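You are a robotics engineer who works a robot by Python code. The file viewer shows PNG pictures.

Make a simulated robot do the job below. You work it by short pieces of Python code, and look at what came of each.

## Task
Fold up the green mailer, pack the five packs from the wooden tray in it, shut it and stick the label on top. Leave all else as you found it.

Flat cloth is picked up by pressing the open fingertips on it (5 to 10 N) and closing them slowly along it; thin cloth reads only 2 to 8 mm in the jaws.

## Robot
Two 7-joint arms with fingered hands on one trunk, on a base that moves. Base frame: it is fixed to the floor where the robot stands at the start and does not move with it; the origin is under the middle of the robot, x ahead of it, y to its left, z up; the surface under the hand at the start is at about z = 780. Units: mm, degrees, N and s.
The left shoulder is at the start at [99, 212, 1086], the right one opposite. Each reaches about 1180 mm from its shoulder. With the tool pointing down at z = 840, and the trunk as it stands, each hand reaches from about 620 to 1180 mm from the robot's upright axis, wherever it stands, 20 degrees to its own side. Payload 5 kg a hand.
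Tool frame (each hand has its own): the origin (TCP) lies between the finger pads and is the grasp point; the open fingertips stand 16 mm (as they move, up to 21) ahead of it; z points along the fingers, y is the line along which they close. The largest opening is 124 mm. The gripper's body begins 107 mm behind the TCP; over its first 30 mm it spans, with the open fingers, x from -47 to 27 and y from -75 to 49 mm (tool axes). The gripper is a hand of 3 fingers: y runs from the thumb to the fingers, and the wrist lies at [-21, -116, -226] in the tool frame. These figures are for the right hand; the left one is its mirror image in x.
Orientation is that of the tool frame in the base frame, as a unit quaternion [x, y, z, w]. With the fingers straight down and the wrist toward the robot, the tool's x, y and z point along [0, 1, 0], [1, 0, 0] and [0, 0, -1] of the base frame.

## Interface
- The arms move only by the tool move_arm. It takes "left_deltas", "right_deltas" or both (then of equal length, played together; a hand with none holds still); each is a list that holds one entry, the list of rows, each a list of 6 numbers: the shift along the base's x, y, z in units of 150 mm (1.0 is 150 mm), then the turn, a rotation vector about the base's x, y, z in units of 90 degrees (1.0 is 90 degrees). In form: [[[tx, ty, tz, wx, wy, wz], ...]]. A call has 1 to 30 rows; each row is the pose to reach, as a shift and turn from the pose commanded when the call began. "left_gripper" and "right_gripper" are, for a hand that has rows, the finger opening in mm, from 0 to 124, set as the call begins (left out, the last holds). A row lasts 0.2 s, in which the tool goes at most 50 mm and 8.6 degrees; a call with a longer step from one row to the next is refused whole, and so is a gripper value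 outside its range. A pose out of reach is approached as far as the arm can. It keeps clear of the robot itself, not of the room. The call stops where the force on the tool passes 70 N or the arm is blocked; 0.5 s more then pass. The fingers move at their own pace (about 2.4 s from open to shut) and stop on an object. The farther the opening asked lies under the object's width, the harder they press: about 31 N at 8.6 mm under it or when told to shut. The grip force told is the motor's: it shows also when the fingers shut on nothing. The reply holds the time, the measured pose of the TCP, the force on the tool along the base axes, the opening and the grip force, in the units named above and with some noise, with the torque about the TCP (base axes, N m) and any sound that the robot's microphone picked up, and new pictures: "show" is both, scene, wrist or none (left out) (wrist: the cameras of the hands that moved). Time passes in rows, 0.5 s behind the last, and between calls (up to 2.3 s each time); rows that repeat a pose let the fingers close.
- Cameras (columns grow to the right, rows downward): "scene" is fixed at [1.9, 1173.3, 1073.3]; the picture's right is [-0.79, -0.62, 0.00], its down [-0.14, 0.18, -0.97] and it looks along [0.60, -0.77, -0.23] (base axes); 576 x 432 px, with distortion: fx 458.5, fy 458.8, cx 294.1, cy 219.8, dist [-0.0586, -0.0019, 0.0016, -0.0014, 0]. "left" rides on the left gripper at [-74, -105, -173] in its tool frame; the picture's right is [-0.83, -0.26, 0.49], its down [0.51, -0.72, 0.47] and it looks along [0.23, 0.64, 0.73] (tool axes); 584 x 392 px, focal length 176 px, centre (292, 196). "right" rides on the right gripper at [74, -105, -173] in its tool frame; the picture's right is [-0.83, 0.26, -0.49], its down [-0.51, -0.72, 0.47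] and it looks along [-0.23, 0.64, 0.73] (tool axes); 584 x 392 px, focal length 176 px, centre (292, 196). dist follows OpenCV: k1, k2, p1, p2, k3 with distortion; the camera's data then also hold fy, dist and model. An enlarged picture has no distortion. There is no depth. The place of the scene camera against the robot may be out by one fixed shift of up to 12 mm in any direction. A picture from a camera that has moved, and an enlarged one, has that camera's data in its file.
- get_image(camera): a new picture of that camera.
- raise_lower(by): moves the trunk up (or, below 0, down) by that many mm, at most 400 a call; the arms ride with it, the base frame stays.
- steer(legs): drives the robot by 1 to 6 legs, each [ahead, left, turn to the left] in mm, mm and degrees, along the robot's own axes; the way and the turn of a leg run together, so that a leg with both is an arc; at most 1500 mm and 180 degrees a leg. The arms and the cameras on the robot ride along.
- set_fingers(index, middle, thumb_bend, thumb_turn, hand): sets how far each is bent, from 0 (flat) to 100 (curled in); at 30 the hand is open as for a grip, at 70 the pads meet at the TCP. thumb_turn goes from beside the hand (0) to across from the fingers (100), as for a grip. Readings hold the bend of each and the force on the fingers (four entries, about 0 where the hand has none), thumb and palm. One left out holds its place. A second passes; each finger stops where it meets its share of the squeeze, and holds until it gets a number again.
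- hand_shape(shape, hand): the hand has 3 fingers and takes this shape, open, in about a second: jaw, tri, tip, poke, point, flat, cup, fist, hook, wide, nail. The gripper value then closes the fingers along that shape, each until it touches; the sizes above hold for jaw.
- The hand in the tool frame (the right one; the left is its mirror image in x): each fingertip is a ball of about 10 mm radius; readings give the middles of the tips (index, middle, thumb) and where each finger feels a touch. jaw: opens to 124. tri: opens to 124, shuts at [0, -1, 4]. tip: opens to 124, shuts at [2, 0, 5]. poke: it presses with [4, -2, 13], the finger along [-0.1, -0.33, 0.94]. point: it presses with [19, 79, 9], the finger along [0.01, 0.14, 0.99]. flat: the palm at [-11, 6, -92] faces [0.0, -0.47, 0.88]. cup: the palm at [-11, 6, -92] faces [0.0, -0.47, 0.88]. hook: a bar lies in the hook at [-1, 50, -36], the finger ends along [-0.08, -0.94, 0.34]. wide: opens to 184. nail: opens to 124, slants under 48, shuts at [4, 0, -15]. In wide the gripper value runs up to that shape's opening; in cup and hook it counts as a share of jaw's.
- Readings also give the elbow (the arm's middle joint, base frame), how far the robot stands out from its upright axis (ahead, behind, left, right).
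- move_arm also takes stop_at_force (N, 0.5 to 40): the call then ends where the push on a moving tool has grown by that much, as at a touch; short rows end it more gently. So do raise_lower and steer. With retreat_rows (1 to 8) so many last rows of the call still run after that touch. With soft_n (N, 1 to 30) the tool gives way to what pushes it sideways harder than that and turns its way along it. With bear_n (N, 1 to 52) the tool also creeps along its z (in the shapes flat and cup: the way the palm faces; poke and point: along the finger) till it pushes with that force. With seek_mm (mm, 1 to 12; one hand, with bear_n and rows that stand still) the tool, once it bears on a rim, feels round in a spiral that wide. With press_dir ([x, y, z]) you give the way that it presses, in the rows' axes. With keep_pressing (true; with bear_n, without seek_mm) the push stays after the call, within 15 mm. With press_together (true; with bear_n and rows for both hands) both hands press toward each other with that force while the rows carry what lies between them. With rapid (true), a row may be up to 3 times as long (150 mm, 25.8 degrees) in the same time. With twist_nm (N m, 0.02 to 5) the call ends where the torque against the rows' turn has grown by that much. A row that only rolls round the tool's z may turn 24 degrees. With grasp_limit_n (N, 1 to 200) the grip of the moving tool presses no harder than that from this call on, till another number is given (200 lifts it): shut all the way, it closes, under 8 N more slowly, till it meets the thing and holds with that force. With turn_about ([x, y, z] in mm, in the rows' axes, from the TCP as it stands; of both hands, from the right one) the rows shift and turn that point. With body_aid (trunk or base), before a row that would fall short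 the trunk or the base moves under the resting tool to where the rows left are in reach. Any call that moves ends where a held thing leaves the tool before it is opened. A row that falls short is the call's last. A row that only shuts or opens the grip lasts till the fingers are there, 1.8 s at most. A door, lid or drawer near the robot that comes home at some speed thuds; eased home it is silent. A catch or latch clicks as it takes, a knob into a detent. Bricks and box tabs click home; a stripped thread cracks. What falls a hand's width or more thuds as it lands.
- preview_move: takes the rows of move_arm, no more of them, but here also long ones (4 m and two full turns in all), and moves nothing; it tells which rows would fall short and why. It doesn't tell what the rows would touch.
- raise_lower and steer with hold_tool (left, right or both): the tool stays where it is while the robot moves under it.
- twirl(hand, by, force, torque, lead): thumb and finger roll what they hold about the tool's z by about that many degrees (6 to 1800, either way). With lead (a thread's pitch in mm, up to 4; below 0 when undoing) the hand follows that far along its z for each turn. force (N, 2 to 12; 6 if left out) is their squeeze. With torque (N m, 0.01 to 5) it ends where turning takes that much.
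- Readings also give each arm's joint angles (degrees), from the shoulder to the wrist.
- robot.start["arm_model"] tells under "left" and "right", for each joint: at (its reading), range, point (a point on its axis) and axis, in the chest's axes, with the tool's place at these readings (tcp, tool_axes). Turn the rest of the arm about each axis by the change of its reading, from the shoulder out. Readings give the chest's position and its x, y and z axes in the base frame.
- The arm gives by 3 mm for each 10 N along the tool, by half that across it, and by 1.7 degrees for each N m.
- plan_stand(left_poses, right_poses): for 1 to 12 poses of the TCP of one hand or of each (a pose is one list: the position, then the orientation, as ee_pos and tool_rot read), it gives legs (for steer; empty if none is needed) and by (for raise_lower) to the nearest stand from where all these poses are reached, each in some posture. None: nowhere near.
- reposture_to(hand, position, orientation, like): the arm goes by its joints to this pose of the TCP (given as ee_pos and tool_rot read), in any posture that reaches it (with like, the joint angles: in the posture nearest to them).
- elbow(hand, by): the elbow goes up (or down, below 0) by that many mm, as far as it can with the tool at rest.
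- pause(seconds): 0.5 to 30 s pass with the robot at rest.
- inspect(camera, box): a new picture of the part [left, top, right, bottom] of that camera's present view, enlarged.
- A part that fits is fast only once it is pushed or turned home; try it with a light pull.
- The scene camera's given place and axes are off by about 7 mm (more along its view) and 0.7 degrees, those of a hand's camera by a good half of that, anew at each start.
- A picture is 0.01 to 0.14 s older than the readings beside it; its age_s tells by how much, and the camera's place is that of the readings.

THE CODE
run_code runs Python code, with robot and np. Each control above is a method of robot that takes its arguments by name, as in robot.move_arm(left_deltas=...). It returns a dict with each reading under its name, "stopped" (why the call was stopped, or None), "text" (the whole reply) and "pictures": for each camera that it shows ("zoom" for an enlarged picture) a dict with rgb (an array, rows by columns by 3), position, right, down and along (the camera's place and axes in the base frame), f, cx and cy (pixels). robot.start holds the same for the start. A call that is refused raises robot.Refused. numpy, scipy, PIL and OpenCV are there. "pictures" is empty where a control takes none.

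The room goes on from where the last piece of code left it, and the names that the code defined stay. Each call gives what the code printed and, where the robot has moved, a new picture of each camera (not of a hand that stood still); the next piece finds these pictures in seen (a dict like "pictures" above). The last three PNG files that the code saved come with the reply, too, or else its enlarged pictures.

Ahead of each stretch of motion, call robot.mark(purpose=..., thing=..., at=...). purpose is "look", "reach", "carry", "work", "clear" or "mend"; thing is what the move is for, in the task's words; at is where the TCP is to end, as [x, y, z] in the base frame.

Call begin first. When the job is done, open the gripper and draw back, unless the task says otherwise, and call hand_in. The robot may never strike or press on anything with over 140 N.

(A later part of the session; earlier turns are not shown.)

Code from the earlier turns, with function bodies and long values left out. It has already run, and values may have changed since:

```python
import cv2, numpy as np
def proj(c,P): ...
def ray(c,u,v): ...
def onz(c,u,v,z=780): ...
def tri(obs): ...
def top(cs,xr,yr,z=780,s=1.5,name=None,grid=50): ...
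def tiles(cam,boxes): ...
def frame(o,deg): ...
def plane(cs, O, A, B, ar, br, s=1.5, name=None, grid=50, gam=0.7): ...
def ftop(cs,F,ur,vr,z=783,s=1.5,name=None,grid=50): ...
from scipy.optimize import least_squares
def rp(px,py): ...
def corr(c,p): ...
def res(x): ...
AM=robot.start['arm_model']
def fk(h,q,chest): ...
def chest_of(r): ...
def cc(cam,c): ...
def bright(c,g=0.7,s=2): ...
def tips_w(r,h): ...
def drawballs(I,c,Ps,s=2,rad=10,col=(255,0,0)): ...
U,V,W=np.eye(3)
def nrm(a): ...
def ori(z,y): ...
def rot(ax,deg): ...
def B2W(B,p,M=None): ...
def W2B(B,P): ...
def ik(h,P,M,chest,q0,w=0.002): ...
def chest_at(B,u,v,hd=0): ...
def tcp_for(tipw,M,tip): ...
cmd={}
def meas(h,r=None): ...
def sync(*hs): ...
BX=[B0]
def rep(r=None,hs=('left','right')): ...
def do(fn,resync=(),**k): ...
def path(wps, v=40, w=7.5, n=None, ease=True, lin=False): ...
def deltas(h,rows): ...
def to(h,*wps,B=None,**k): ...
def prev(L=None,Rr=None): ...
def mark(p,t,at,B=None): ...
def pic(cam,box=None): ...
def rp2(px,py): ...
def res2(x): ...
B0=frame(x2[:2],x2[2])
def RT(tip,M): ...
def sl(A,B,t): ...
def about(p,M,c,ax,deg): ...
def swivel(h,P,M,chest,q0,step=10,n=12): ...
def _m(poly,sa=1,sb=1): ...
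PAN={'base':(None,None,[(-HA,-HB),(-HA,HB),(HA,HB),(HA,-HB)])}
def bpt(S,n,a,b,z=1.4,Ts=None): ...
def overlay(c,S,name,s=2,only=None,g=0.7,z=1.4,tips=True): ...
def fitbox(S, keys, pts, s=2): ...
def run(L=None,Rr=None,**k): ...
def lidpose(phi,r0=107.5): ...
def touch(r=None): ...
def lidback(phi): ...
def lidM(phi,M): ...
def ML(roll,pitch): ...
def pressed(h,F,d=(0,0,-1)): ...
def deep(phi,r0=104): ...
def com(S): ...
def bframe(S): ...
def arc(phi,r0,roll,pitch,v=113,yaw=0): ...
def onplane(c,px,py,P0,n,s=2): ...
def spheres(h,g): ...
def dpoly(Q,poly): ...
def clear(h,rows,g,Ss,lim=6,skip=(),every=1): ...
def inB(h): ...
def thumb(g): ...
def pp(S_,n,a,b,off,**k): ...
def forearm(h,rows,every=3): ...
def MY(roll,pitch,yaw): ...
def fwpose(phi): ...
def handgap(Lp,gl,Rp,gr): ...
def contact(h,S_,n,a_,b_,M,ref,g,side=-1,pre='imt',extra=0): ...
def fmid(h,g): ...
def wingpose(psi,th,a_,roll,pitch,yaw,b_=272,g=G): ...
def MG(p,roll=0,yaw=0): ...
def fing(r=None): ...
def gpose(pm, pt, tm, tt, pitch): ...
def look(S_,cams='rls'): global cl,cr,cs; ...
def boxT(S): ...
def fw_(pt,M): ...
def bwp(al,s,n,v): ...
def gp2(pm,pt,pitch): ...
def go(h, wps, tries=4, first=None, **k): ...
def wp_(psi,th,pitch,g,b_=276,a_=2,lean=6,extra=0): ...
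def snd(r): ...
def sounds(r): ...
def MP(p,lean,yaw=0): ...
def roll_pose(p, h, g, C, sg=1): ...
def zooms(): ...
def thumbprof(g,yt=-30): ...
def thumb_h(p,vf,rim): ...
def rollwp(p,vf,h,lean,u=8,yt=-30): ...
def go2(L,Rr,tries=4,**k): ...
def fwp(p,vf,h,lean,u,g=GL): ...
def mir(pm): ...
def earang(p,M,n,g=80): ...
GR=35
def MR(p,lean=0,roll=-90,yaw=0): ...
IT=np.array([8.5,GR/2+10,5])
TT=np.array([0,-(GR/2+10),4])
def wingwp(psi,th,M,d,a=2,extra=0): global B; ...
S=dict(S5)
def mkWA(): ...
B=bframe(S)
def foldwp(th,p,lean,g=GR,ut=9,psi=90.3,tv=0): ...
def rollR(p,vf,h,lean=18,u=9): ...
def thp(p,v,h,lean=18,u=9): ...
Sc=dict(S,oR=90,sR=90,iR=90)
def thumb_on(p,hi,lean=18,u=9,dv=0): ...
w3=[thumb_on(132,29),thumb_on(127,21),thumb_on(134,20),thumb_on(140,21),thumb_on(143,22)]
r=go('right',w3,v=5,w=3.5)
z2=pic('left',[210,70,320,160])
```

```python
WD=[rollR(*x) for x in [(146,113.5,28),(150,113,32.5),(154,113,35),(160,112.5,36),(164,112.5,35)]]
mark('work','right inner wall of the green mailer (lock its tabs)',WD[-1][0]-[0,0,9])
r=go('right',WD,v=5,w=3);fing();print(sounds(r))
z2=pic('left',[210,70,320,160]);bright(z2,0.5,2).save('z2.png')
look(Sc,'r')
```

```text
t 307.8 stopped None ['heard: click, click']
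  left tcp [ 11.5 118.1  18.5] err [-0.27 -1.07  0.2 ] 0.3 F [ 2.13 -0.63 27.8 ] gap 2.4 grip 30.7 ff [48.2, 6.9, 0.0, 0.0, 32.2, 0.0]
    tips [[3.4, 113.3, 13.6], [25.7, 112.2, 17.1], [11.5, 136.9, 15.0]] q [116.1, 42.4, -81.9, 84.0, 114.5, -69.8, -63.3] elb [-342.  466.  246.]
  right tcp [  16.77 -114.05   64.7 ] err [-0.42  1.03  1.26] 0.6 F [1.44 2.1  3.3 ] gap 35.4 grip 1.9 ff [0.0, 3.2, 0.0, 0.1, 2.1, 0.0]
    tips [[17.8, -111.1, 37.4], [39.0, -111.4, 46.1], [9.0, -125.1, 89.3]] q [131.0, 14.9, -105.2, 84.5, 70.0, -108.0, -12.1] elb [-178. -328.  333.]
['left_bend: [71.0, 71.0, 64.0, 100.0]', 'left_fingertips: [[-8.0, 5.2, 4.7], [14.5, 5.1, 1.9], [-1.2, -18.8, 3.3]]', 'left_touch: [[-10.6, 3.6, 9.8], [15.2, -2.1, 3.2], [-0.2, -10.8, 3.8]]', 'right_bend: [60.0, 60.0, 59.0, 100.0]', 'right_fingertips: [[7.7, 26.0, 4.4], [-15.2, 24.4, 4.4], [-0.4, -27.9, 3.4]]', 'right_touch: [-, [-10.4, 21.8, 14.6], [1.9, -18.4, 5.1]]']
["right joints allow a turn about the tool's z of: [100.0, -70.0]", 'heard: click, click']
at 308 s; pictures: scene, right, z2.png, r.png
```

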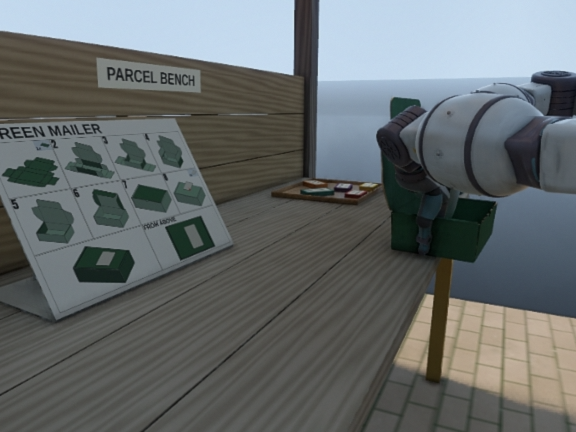

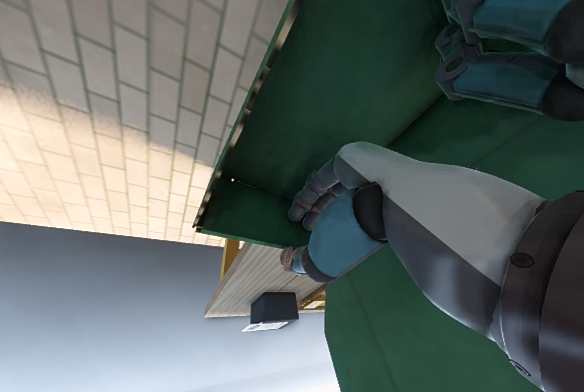

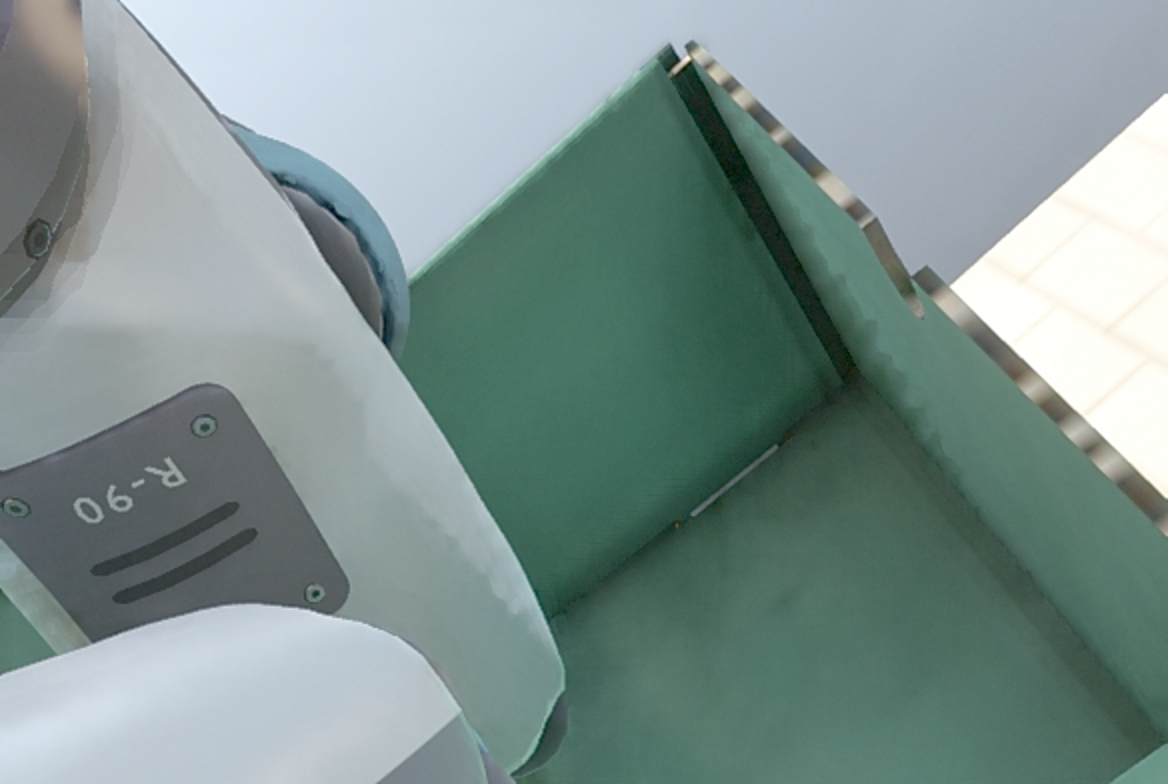

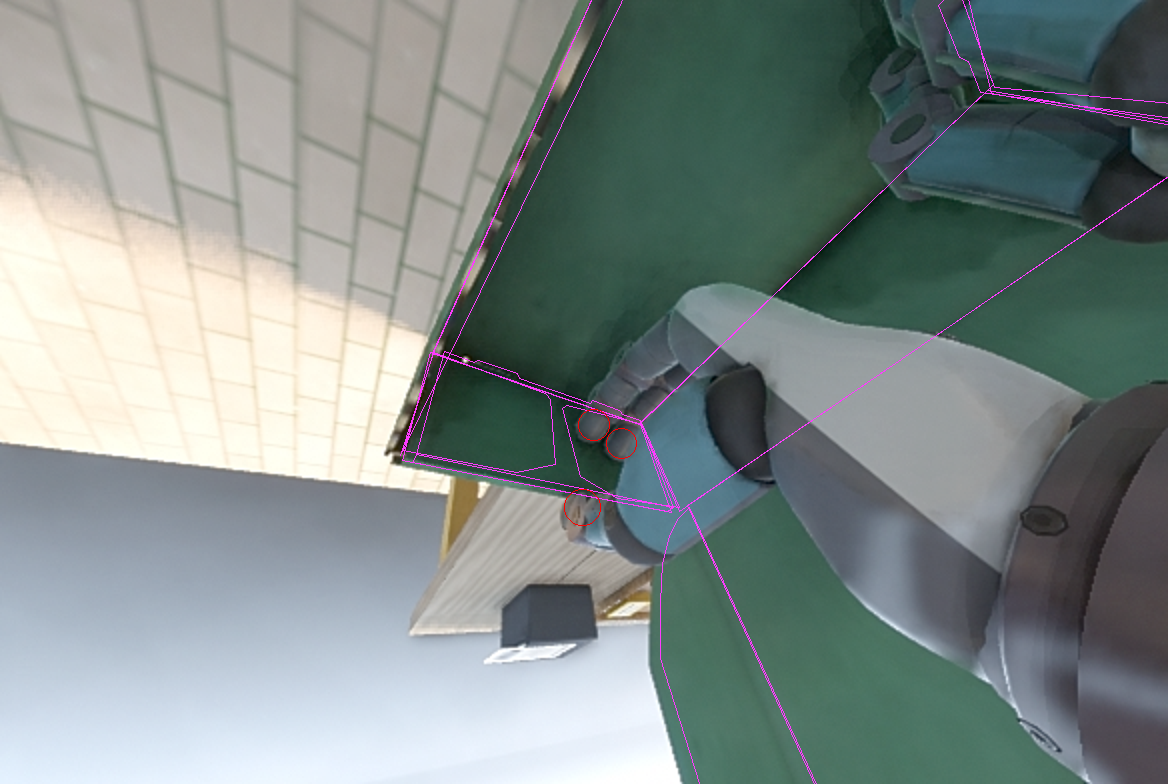

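```python
S.update(oR=90,sR=90,iR=90,feR=90,beR=90,dv=S['dv']-1)
print(np.array(AM['right']['range']))
def MD(tilt=0,yaw=0): return rot(W,yaw+1e-9)@rot(V,-tilt+1e-9)@ori(-W,U)   # fingers down, tilted forward by tilt
print(MD(25))
pr,Mr=inB('right')
Mend=B[1].T@B0[1]@MD(28,-12);pend=W2B(B,B2W(B0,(-30,-270,205)))
wR=[(pr+[0,6,14],MR(160,18)),(np.array([14,-112,125.]),MR(140,18)),(np.array([22,-150,170.]),sl(MR(140,18),Mend,.4)),(pend,Mend)]
rows=to('right',*wR,v=35,w=7.8);print(len(rows))
clear('right',rows,GR,S,lim=14);forearm('right',rows,3)
print([handgap(cmd['left'],5,x,GR)[0] for x in rows]);prev(None,rows)
```

```text
[[ -66.  170.]
 [ -23.  147.]
 [-147.  147.]
 [   2.  144.]
 [-164.  164.]
 [-115.  115.]
 [-172.  172.]]
[[-0.    0.91  0.42]
 [ 1.    0.    0.  ]
 [ 0.    0.42 -0.91]]
19
0 [-103.  -96.   77.] beR:iT+9i oR:tT+9i sR:tT+8o iR:iT+6o
1 [-104.  -97.   97.] beR:mT+13i sR:mT+9i iR:mT+9o
2 [-106.  -98.  115.] sR:iT+13o iR:iT+13o
3 [-107. -100.  128.] 
4 [-107. -103.  138.] 
5 [-106. -108.  146.] 
6 [-105. -115.  154.] 
7 [-104. -123.  161.] 
8 [-103. -132.  166.] 
9 [-101. -141.  172.] 
10 [ -98. -151.  177.] lid:mP+13i dR:mP+12i
11 [ -93. -162.  182.] dR:mP+7i
12 [ -86. -176.  187.] dR:mPD5+5i
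13 [ -78. -190.  191.] dR:mD+4i
14 [ -69. -206.  195.] dR:iD+1i
15 [ -59. -223.  199.] 
16 [ -48. -241.  202.] 
17 [ -36. -260.  204.] 
18 [ -30. -270.  205.] 
  forearm 0 207 0.0 [132, 16, -103, 85, 71, -107, -13] [-321, -310, 341]
  forearm 3 290 0.0 [133, 27, -93, 95, 75, -96, -15] [-350, -397, 357]
  forearm 6 315 0.0 [133, 34, -88, 102, 70, -91, 3] [-376, -450, 354]
  forearm 9 319 0.0 [131, 42, -84, 109, 62, -86, 20] [-409, -501, 341]
  forearm 12 315 0.0 [128, 48, -81, 114, 52, -82, 38] [-445, -545, 321]
  forearm 15 307 0.0 [123, 54, -78, 116, 40, -78, 56] [-480, -578, 297]
  forearm 18 294 0.0 [119, 57, -75, 115, 29, -76, 72] [-503, -595, 277]
[34, 49, 56, 71, 86, 98, 113, 129, 145, 161, 178, 197, 218, 241, 266, 281, 286, 292, 295]
every row is in reach
right fingertips at the last pose, as now bent (base frame): [[526.0, -63.0, 995.0], [526.0, -86.0, 995.0], [478.0, -73.0, 971.0]]
at 308 s; pictures: scene
```

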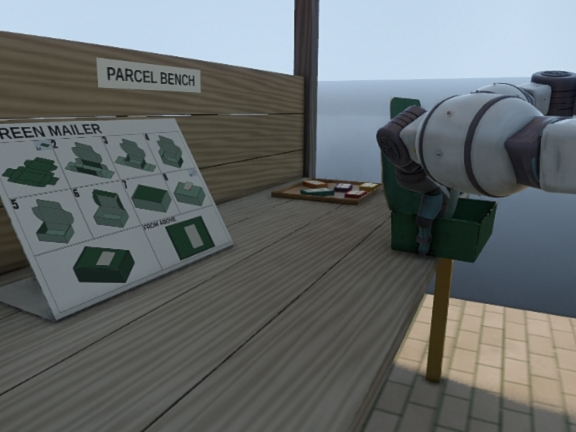

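```python
wR=[(pr+[0,6,14],MR(160,18)),(np.array([12,-114,122.]),MR(140,18)),(np.array([2,-165,168.]),sl(MR(140,18),Mend,.4)),(np.array([25,-245,198.]),sl(MR(140,18),Mend,.78)),(pend,Mend)]
rows=to('right',*wR,v=35,w=7.8);clear('right',rows,GR,S,lim=16,every=2)
mark('clear','green mailer',pend)
r=go('right',wR,v=35,w=7.8)
cr=pic('right');bright(cr,0.7,2).save('r0.png')
look(S,'ls')
```

```text
0 [-103.  -96.   77.] beR:iT+9i oR:tT+9i sR:tT+8o iR:iT+6o
2 [-107.  -99.  112.] sR:iT+11o iR:iT+11o
4 [-111. -107.  135.] 
6 [-116. -123.  151.] 
8 [-121. -144.  164.] 
10 [-124. -168.  177.] 
12 [-120. -201.  188.] 
14 [-108. -230.  197.] 
16 [ -74. -253.  203.] 
18 [ -30. -270.  205.] 
  resume after: stopped in row 3 (right hand): the held 
t 313.0 stopped None []
  left tcp [ 10.93 117.68  18.4 ] err [-0.84 -1.49  0.1 ] 0.3 F [ 1.02 -1.88 28.  ] gap 2.6 grip 31.2 ff [50.1, 6.9, 0.0, 0.0, 32.2, 0.0]
    tips [[1.6, 114.6, 13.4], [25.1, 111.7, 17.0], [11.0, 136.5, 14.9]] q [116.3, 42.5, -81.8, 84.2, 114.6, -69.9, -63.0] elb [-340.  473.  239.]
  right tcp [ 102.99 -277.19  206.3 ] err [-1.2  -0.98  1.3 ] 0.1 F [-0.13 -0.18  0.1 ] gap 34.0 grip 0.0 ff [0.1, 0.0, 0.1, 0.1, 0.1, 0.0]
    tips [[130.2, -270.9, 214.8], [126.5, -295.7, 215.1], [79.7, -274.5, 190.6]] q [125.5, 58.2, -82.8, 115.7, 30.5, -74.5, 75.5] elb [-341. -640.  303.]
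at 313 s; pictures: scene, right, r0.png, l.png, s.png
```

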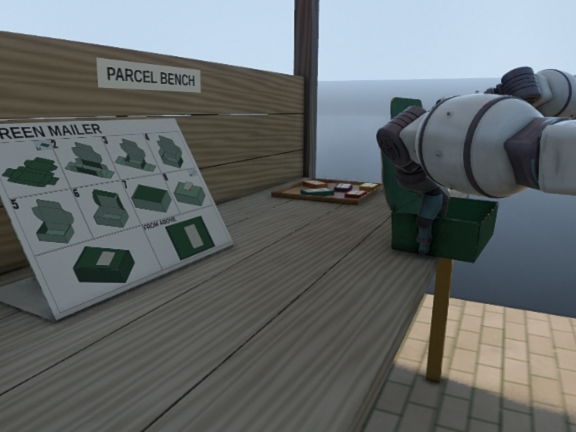

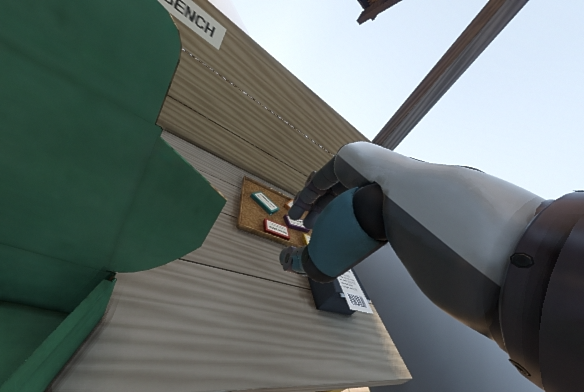

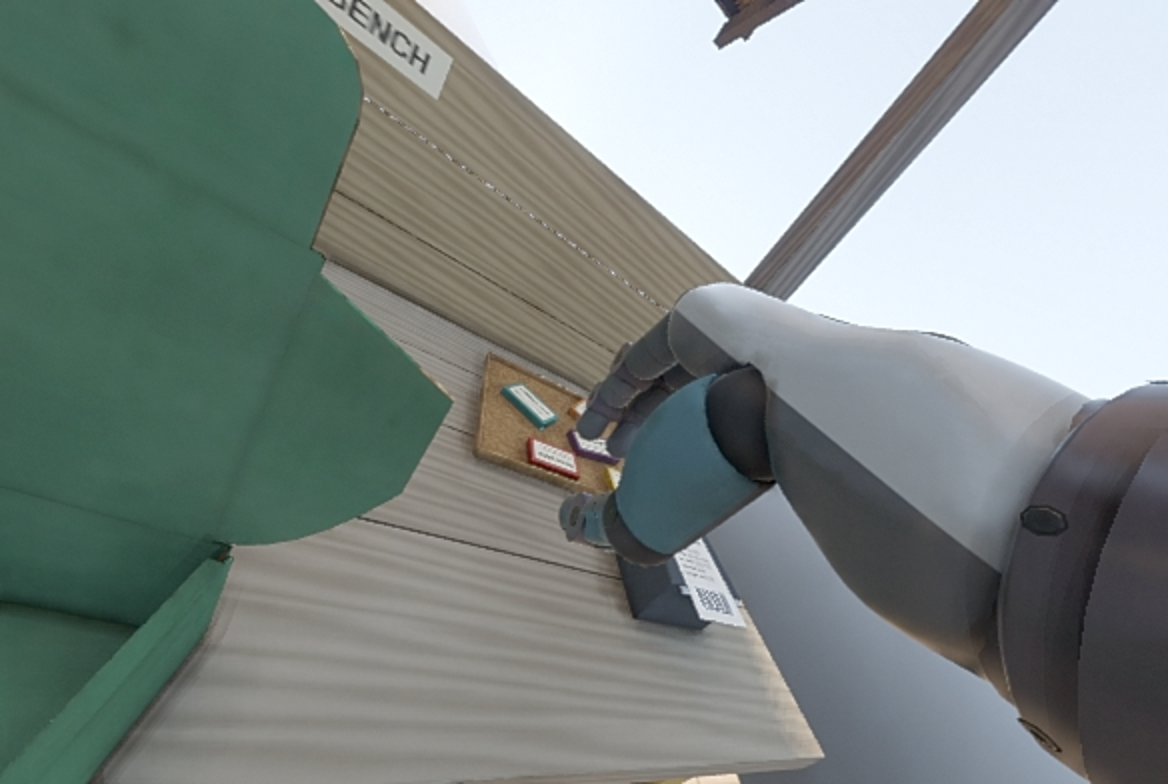

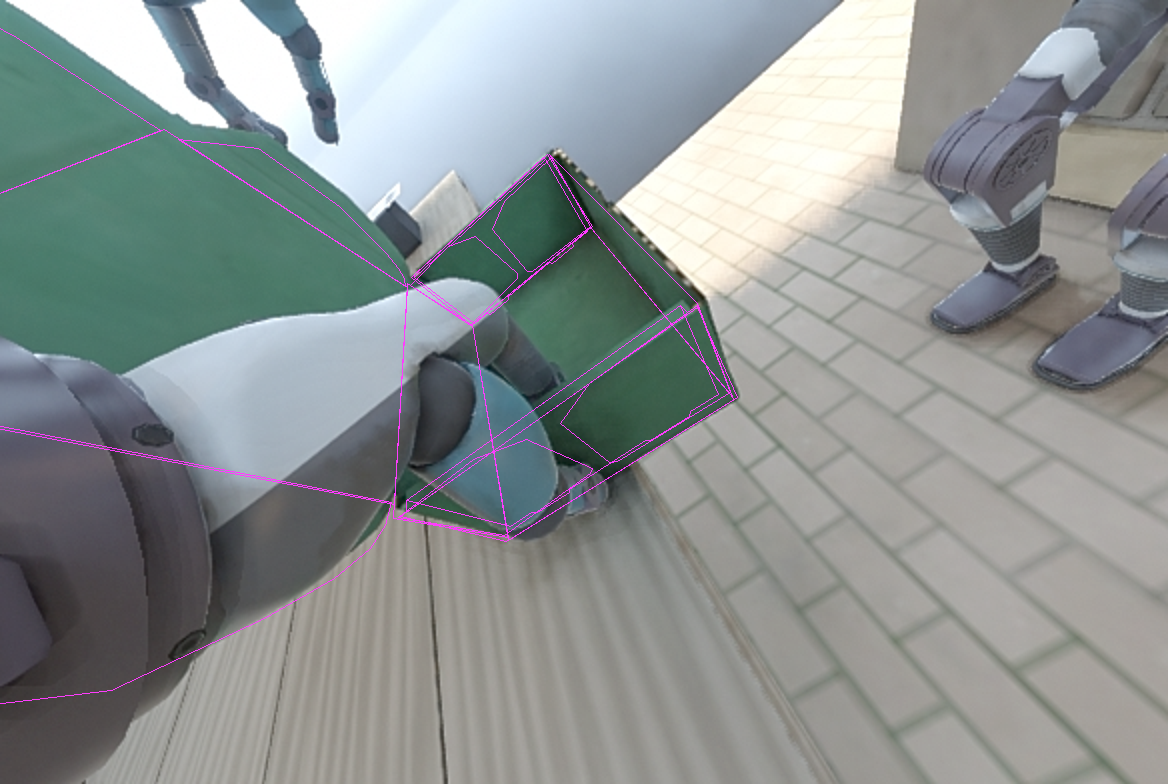

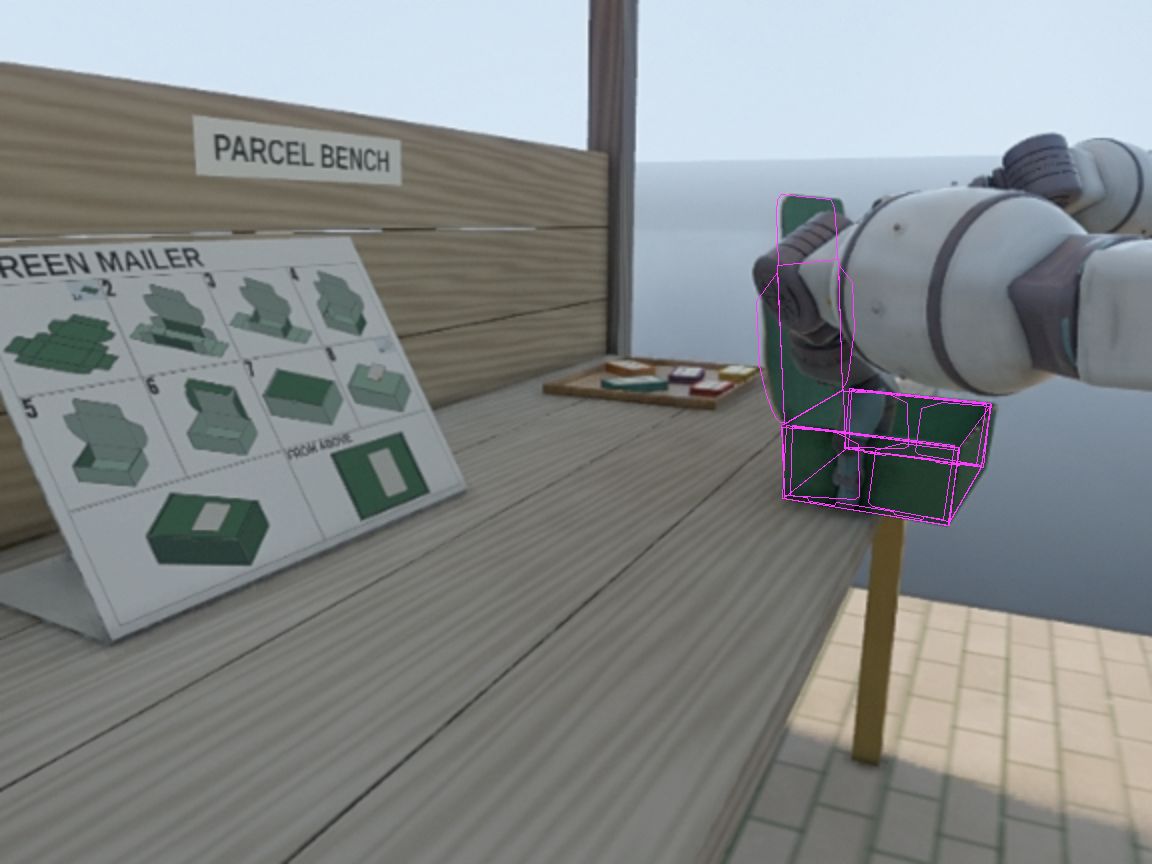

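```python
zr=pic('right',[232,172,322,252]);bright(zr,0.7,2).save('z1.png')
zs=pic('scene',[292,165,388,215]);bright(zs,0.7,2).save('z3.png')
zd=pic('right',[295,255,385,325]);bright(zd,0.7,2).save('z2.png')
```

```text
at 313 s; pictures: z1.png, z3.png, z2.png
```

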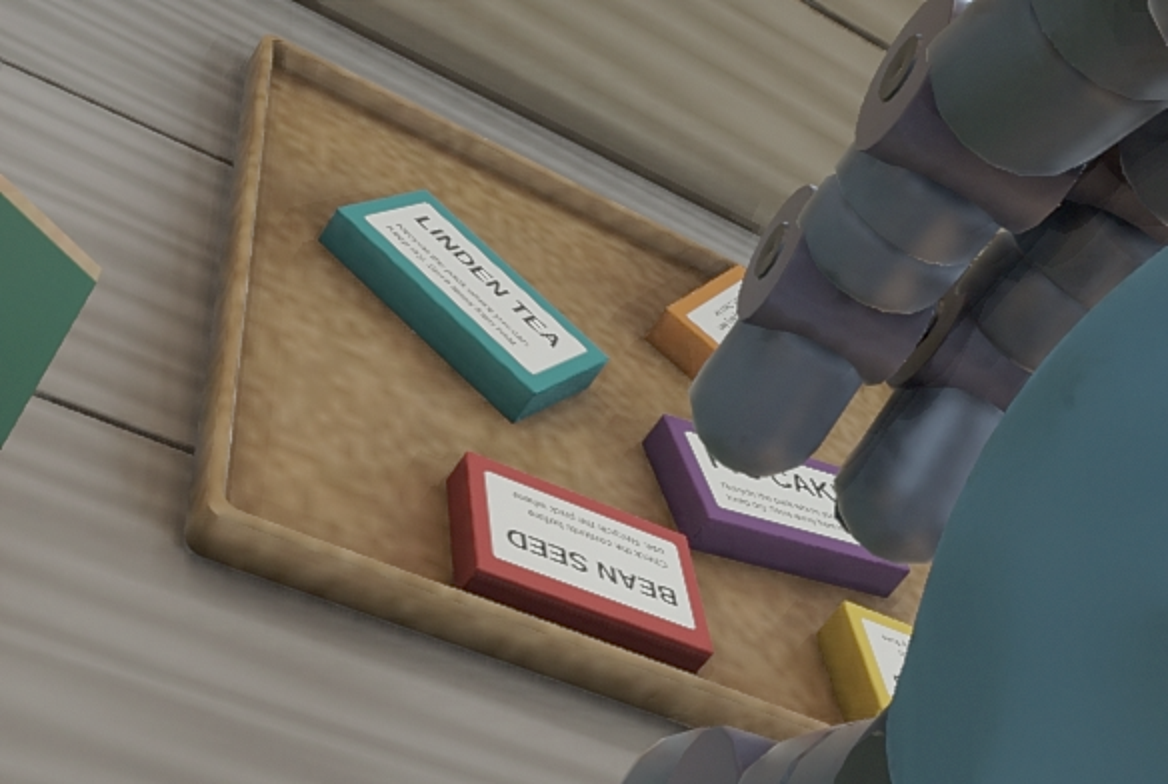

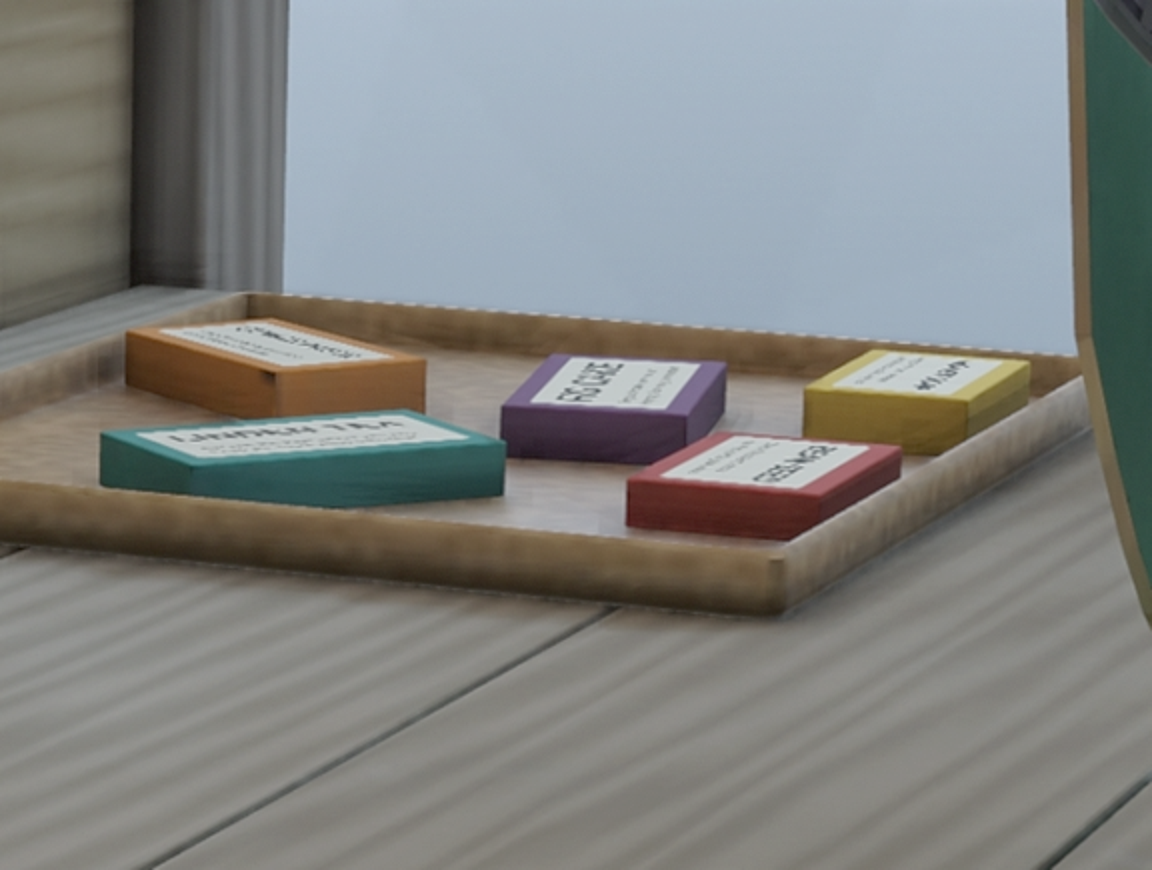

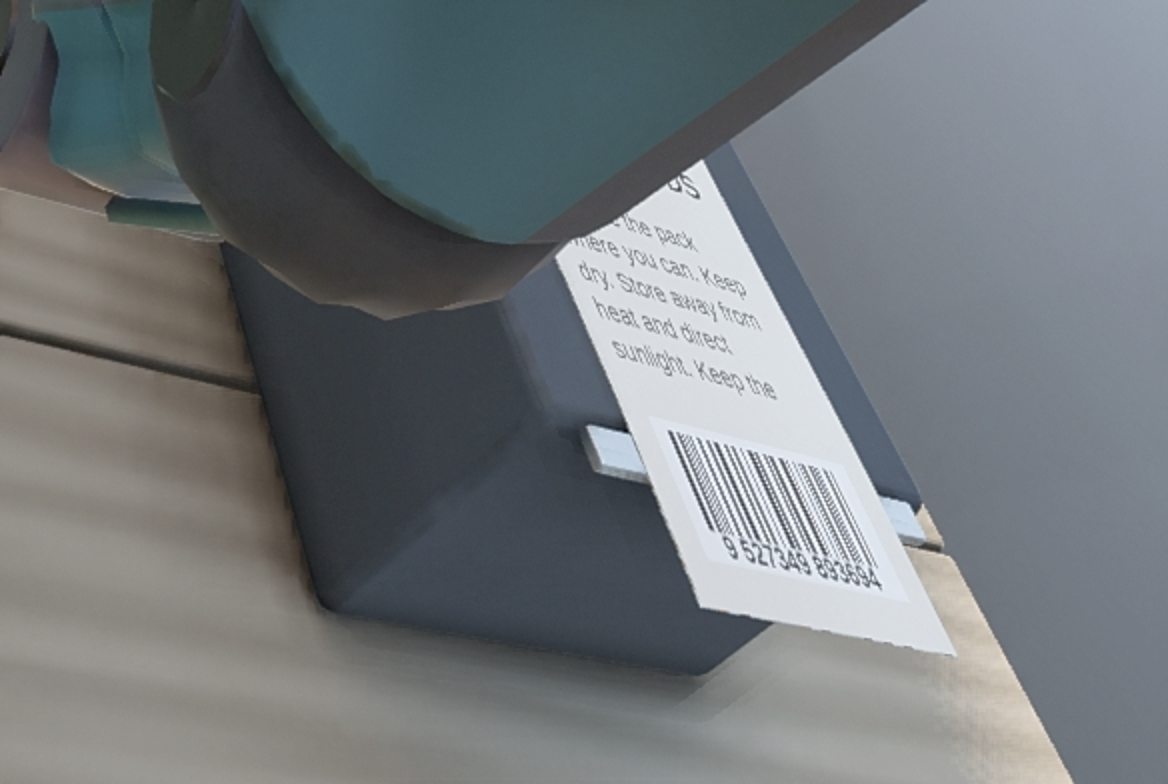

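```python
def cub(x,sx,sy,top,zf):
    u,v,yaw,L,Wd,H=x;a=np.radians(yaw);ex=np.array([np.sin(a),-np.cos(a)]);ey=np.array([np.cos(a),np.sin(a)])
    q=np.array([u,v])+sx*L/2*ex+sy*Wd/2*ey
    return B2W(B0,[q[0],q[1],zf+top*H])
OB={'teal':[(zr,-1,-1,1,335,208),(zr,-1,1,1,427,190),(zr,1,1,1,608,358),(zr,1,-1,1,528,395),(zr,-1,-1,0,319,238),(zr,1,-1,0,513,422),(zr,1,1,0,589,388),(zs,-1,1,1,100,433),(zs,-1,-1,1,190,464),(zs,1,-1,1,505,440),(zs,1,1,1,408,409),(zs,1,-1,0,505,494)],
'red':[(zr,-1,1,1,468,452),(zr,1,1,1,686,536),(zr,1,-1,1,713,652),(zr,-1,-1,1,477,572),(zr,-1,1,0,447,479),(zs,-1,1,1,627,478),(zs,-1,-1,1,820,492),(zs,1,-1,1,901,446),(zs,1,1,1,712,433),(zs,-1,1,0,627,525)],
'purple':[(zr,-1,1,1,665,415),(zr,-1,-1,1,709,517),(zr,1,-1,1,909,568),(zr,-1,1,0,642,442),(zr,1,-1,0,889,597),(zs,-1,1,1,501,404),(zs,-1,-1,1,686,416),(zs,1,-1,1,725,363),(zs,1,1,1,548,354),(zs,-1,1,0,501,456),(zs,1,-1,0,725,412)],
'yellow':[(zr,-1,1,1,845,601),(zr,-1,1,0,818,633),(zs,-1,1,1,804,387),(zs,-1,-1,1,968,402),(zs,1,-1,1,1030,361),(zs,1,1,1,867,350)],
'orange':[(zr,-1,1,1,666,308),(zr,-1,1,0,648,338),(zs,-1,1,1,274,372),(zs,1,1,1,126,330),(zs,-1,-1,1,425,357),(zs,1,-1,1,268,317),(zs,1,1,0,126,382),(zs,-1,-1,0,425,410)]}
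X0={'teal':[380,-360,-25,100,50,20],'red':[240,-380,0,90,60,20],'purple':[320,-500,10,90,60,20],'yellow':[240,-570,0,90,55,20],'orange':[440,-540,50,90,55,20]}
def resid(c,P,px,py,dz=0):
    return ((proj(c,P)+0.5)*2-[px,py])*np.linalg.norm(P-c['position'])/c['f']/2
def fitpacks(OB,X0,zf0=5,cams=()):
    nm=list(OB)
    def f(x):
        zf=x[-4];o=[]
        for i,n in enumerate(nm):
            for c,sx,sy,t,px,py in OB[n]:
                P=cub(x[6*i:6*i+6],sx,sy,t,zf)
                if c is zs: P=P+x[-3:]
                o.append(resid(c,P,px,py))
        return np.r_[np.concatenate(o),0.3*(zf-zf0),0.1*x[-3:]]
    so=least_squares(f,np.r_[np.concatenate([X0[n] for n in nm]),zf0,0,0,0].astype(float))
    print('zf, scene shift',so.x[-4:].round(1),'rms',np.sqrt((so.fun**2).mean()).round(2),'max',np.abs(so.fun).max().round(1))
    for i,n in enumerate(nm): print(n,so.x[6*i:6*i+6].round(1))
    return {n:so.x[6*i:6*i+6] for i,n in enumerate(nm)},so.x[-4]
PK,ZF=fitpacks(OB,X0)
print([W2B(B0,onplane(zr,px,py,B2W(B0,[0,0,h]),W)).round() for px,py,h in [(187,545,0),(213,508,20),(270,38,20)]])
print([W2B(B0,onplane(zs,px,py,B2W(B0,[0,0,h]),W)).round() for px,py,h in [(780,613,0),(782,548,20),(245,292,20)]])
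```

```text
zf, scene shift [ 6.6  2.  -1.5 -0.8] rms 0.45 max 1.3
teal [ 354.4 -355.9  -40.4   99.    58.1   14.4]
red [ 228.7 -390.9    1.7   83.8   54.5   12.5]
purple [ 306.5 -486.9   11.6   98.4   54.2   14.6]
yellow [ 228.1 -537.9    2.8   80.1   50.2   16.2]
orange [ 421.6 -494.9   55.1   88.3   54.1   16.6]
[array([ 191., -270.,    0.]), array([ 184., -268.,   20.]), array([ 476., -268.,   20.])]
[array([ 190., -281.,    0.]), array([ 186., -267.,   20.]), array([ 480., -608.,   20.])]
at 313 s; pictures: none, as the robot has not moved
```

```python
p,M=meas('left');cmd['left']=(p-[0,0,15],M)
pl,Ml=W2B(B,p),B[1].T@M
tgt=(pl+[2,0,5],rot(W,6.0)@Ml)
mark('carry','green mailer (back onto the bench)',pl+[285,0,5])
r=run(to('left',(pl+[0,0,3],Ml),tgt,n=5),None);fing()
look(dict(S,yaw=0.5,du=S['du']+12),'rs')
```

```text
t 314.5 stopped None []
  left tcp [ 14.98 121.    23.8 ] err [2.06 3.32 0.4 ] 0.7 F [-0.3   0.05 -0.8 ] gap 3.0 grip 30.6 ff [18.8, 9.8, 0.0, 0.0, 28.0, 0.0]
    tips [[6.0, 117.0, 18.7], [30.4, 114.7, 21.4], [14.5, 138.0, 20.1]] q [116.7, 43.8, -81.6, 86.6, 111.8, -67.1, -56.3] elb [-347.  476.  245.]
  right tcp [ 105.22 -275.82  203.4 ] err [ 1.03  0.39 -1.6 ] 0.0 F [ 0.43  0.84 -0.4 ] gap 34.0 grip 0.1 ff [0.0, 0.0, 0.1, 0.0, 0.0, 0.0]
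    tips [[132.4, -269.5, 211.9], [128.7, -294.3, 212.2], [81.9, -273.1, 187.7]] q [125.4, 58.2, -82.8, 115.8, 30.5, -74.5, 75.5] elb [-341. -640.  303.]
['left_bend: [71.0, 71.0, 64.0, 100.0]', 'left_fingertips: [[-9.3, 3.6, 4.8], [15.1, 6.9, 2.9], [0.1, -17.0, 3.7]]', 'left_touch: [[-8.1, -0.6, 4.7], [16.0, -0.7, 2.6], [-0.1, -9.3, 3.0]]', 'right_bend: [58.0, 59.0, 59.0, 100.0]', 'right_fingertips: [[9.7, 27.1, 4.8], [-15.3, 26.8, 4.3], [-0.3, -28.1, 2.9]]']
at 314 s; pictures: scene, left, r.png, s.png
```

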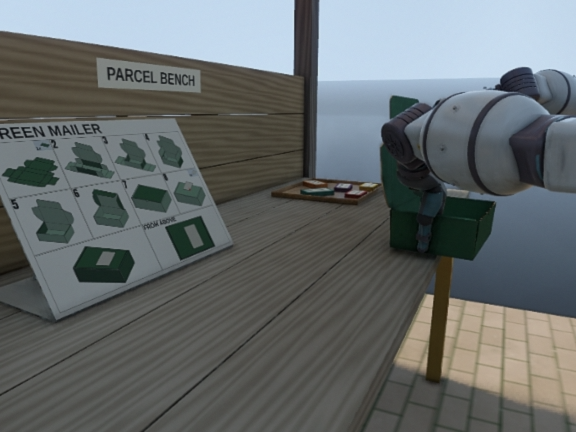

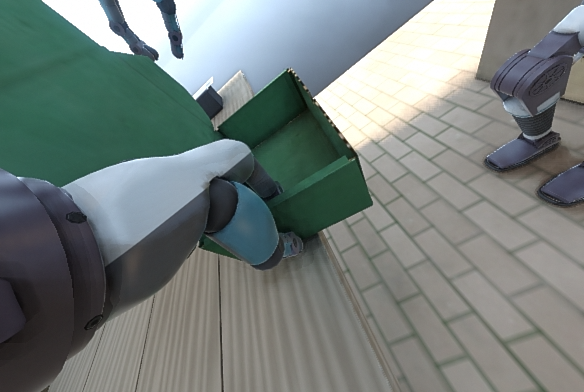

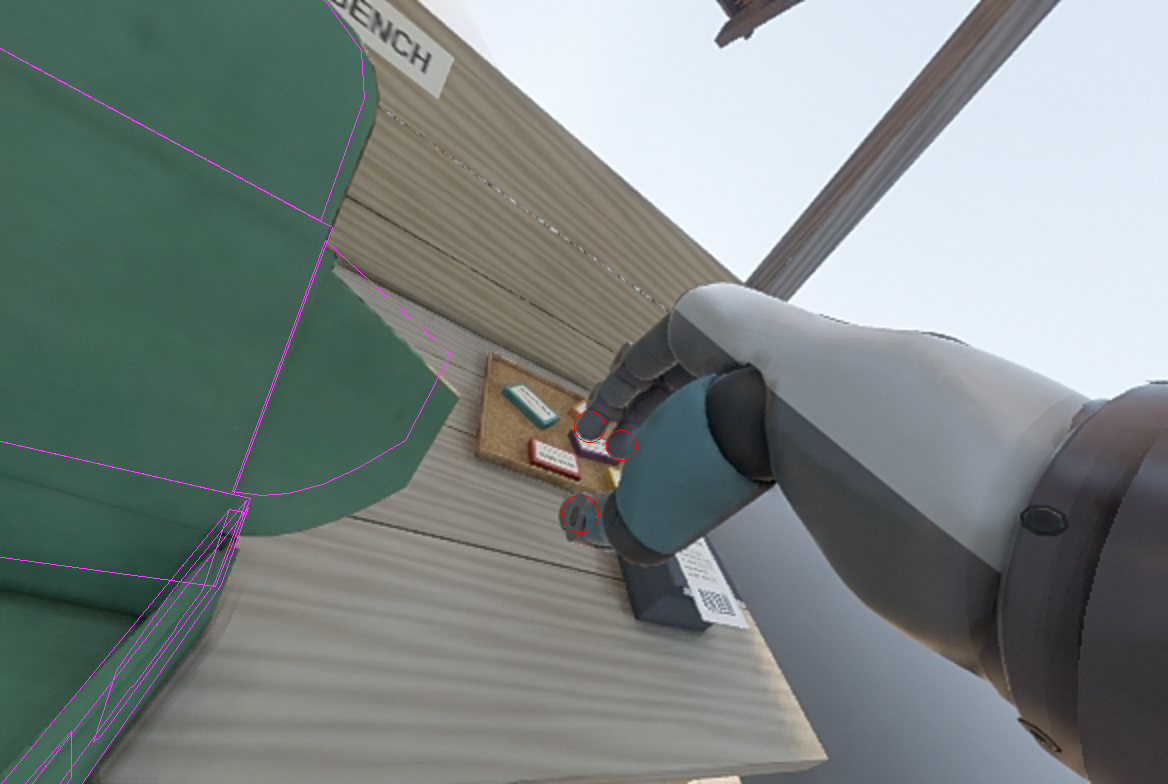

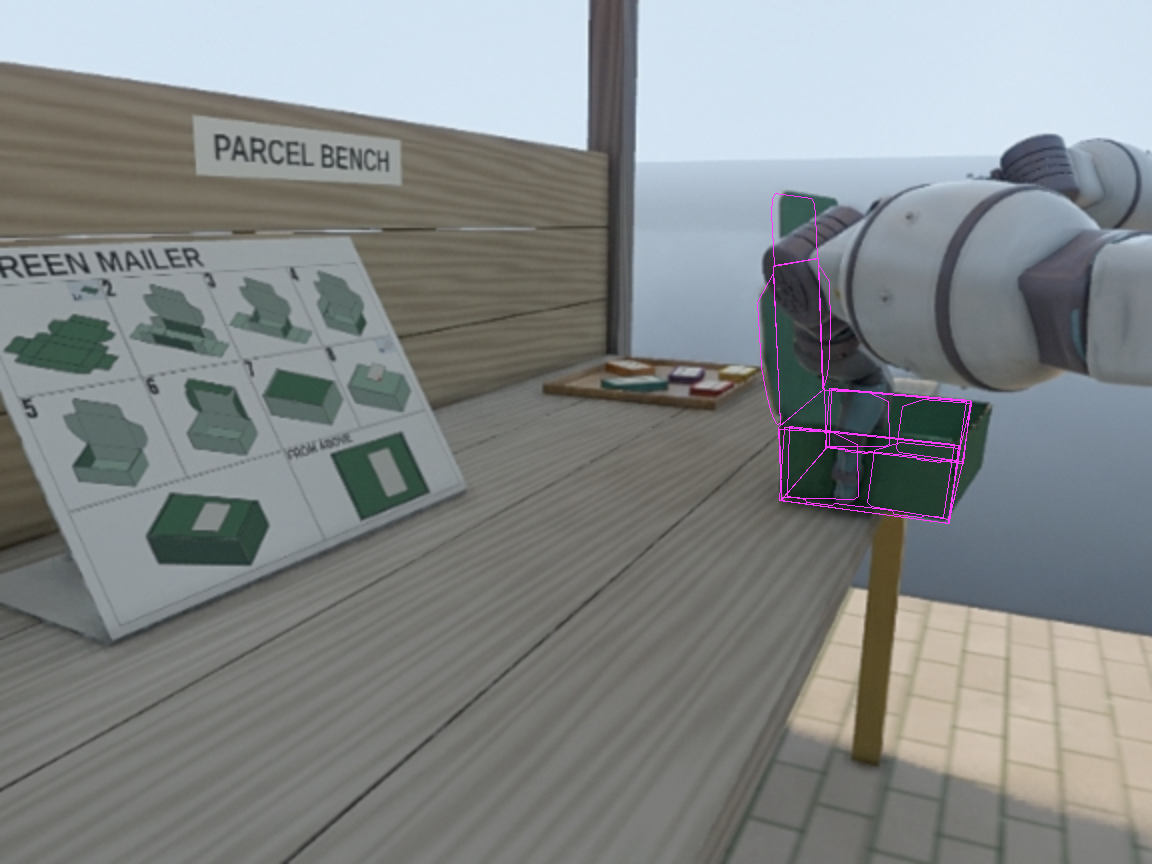

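```python
mark('carry','green mailer (back onto the bench)',W2B(B0,meas('left')[0])+[285,0,0],B0)
r=do(robot.steer,resync=('left','right'),legs=[[285,0,0]]);print(r['text'][:300]);print(sounds(r));print([l for l in r['text'].split('\n') if 'robot x' in l])
BX[0]=B0;rep(r)
S.update(du=S['du']+285,yaw=-5)
look(S)
```

```text
time_s: 317.1
left_ee_pos: [627.9, 371.2, 803.9]
left_tool_rot: [0.995, 0.1, 0.017, -0.003]
left_force: [-1.3, -0.4, 0.4]
left_wrist_torque: [-0.03, -0.02, -0.03]
left_finger_gap: 2.7
left_finger_force: 30.9
left_shape: jaw
left_bend: [71.0, 71.0, 65.0, 100.0]
left_finger forces: [19.3, 9.9, 0.0, 0.
[]
['robot x, y, heading: [-117.7, 60.7, 13.7]']
t 317.1 stopped None []
  left tcp [195.6  130.62  23.4 ] err [0. 0. 0.] 0.0 F [-1.36 -0.09  0.4 ] gap 2.7 grip 30.9 ff [19.3, 9.9, 0.0, 0.0, 28.9, 0.0]
    tips [[186.3, 127.4, 18.3], [210.5, 123.2, 21.0], [196.4, 147.6, 19.7]] q [116.7, 43.9, -81.7, 86.9, 111.5, -66.7, -55.8] elb [-138.  517.  244.]
  right tcp [ 251.97 -270.85  203.6 ] err [0. 0. 0.] 0.0 F [-1.31  0.11 -0.4 ] gap 34.0 grip 0.0 ff [0.1, 0.1, 0.1, 0.0, 0.0, 0.0]
    tips [[279.6, -266.8, 212.1], [273.9, -291.2, 212.4], [229.0, -266.3, 187.9]] q [125.4, 58.2, -82.8, 115.7, 30.5, -74.5, 75.5] elb [-220. -599.  302.]
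at 317 s; pictures: scene, right, left, r.png, l.png, s.png
```

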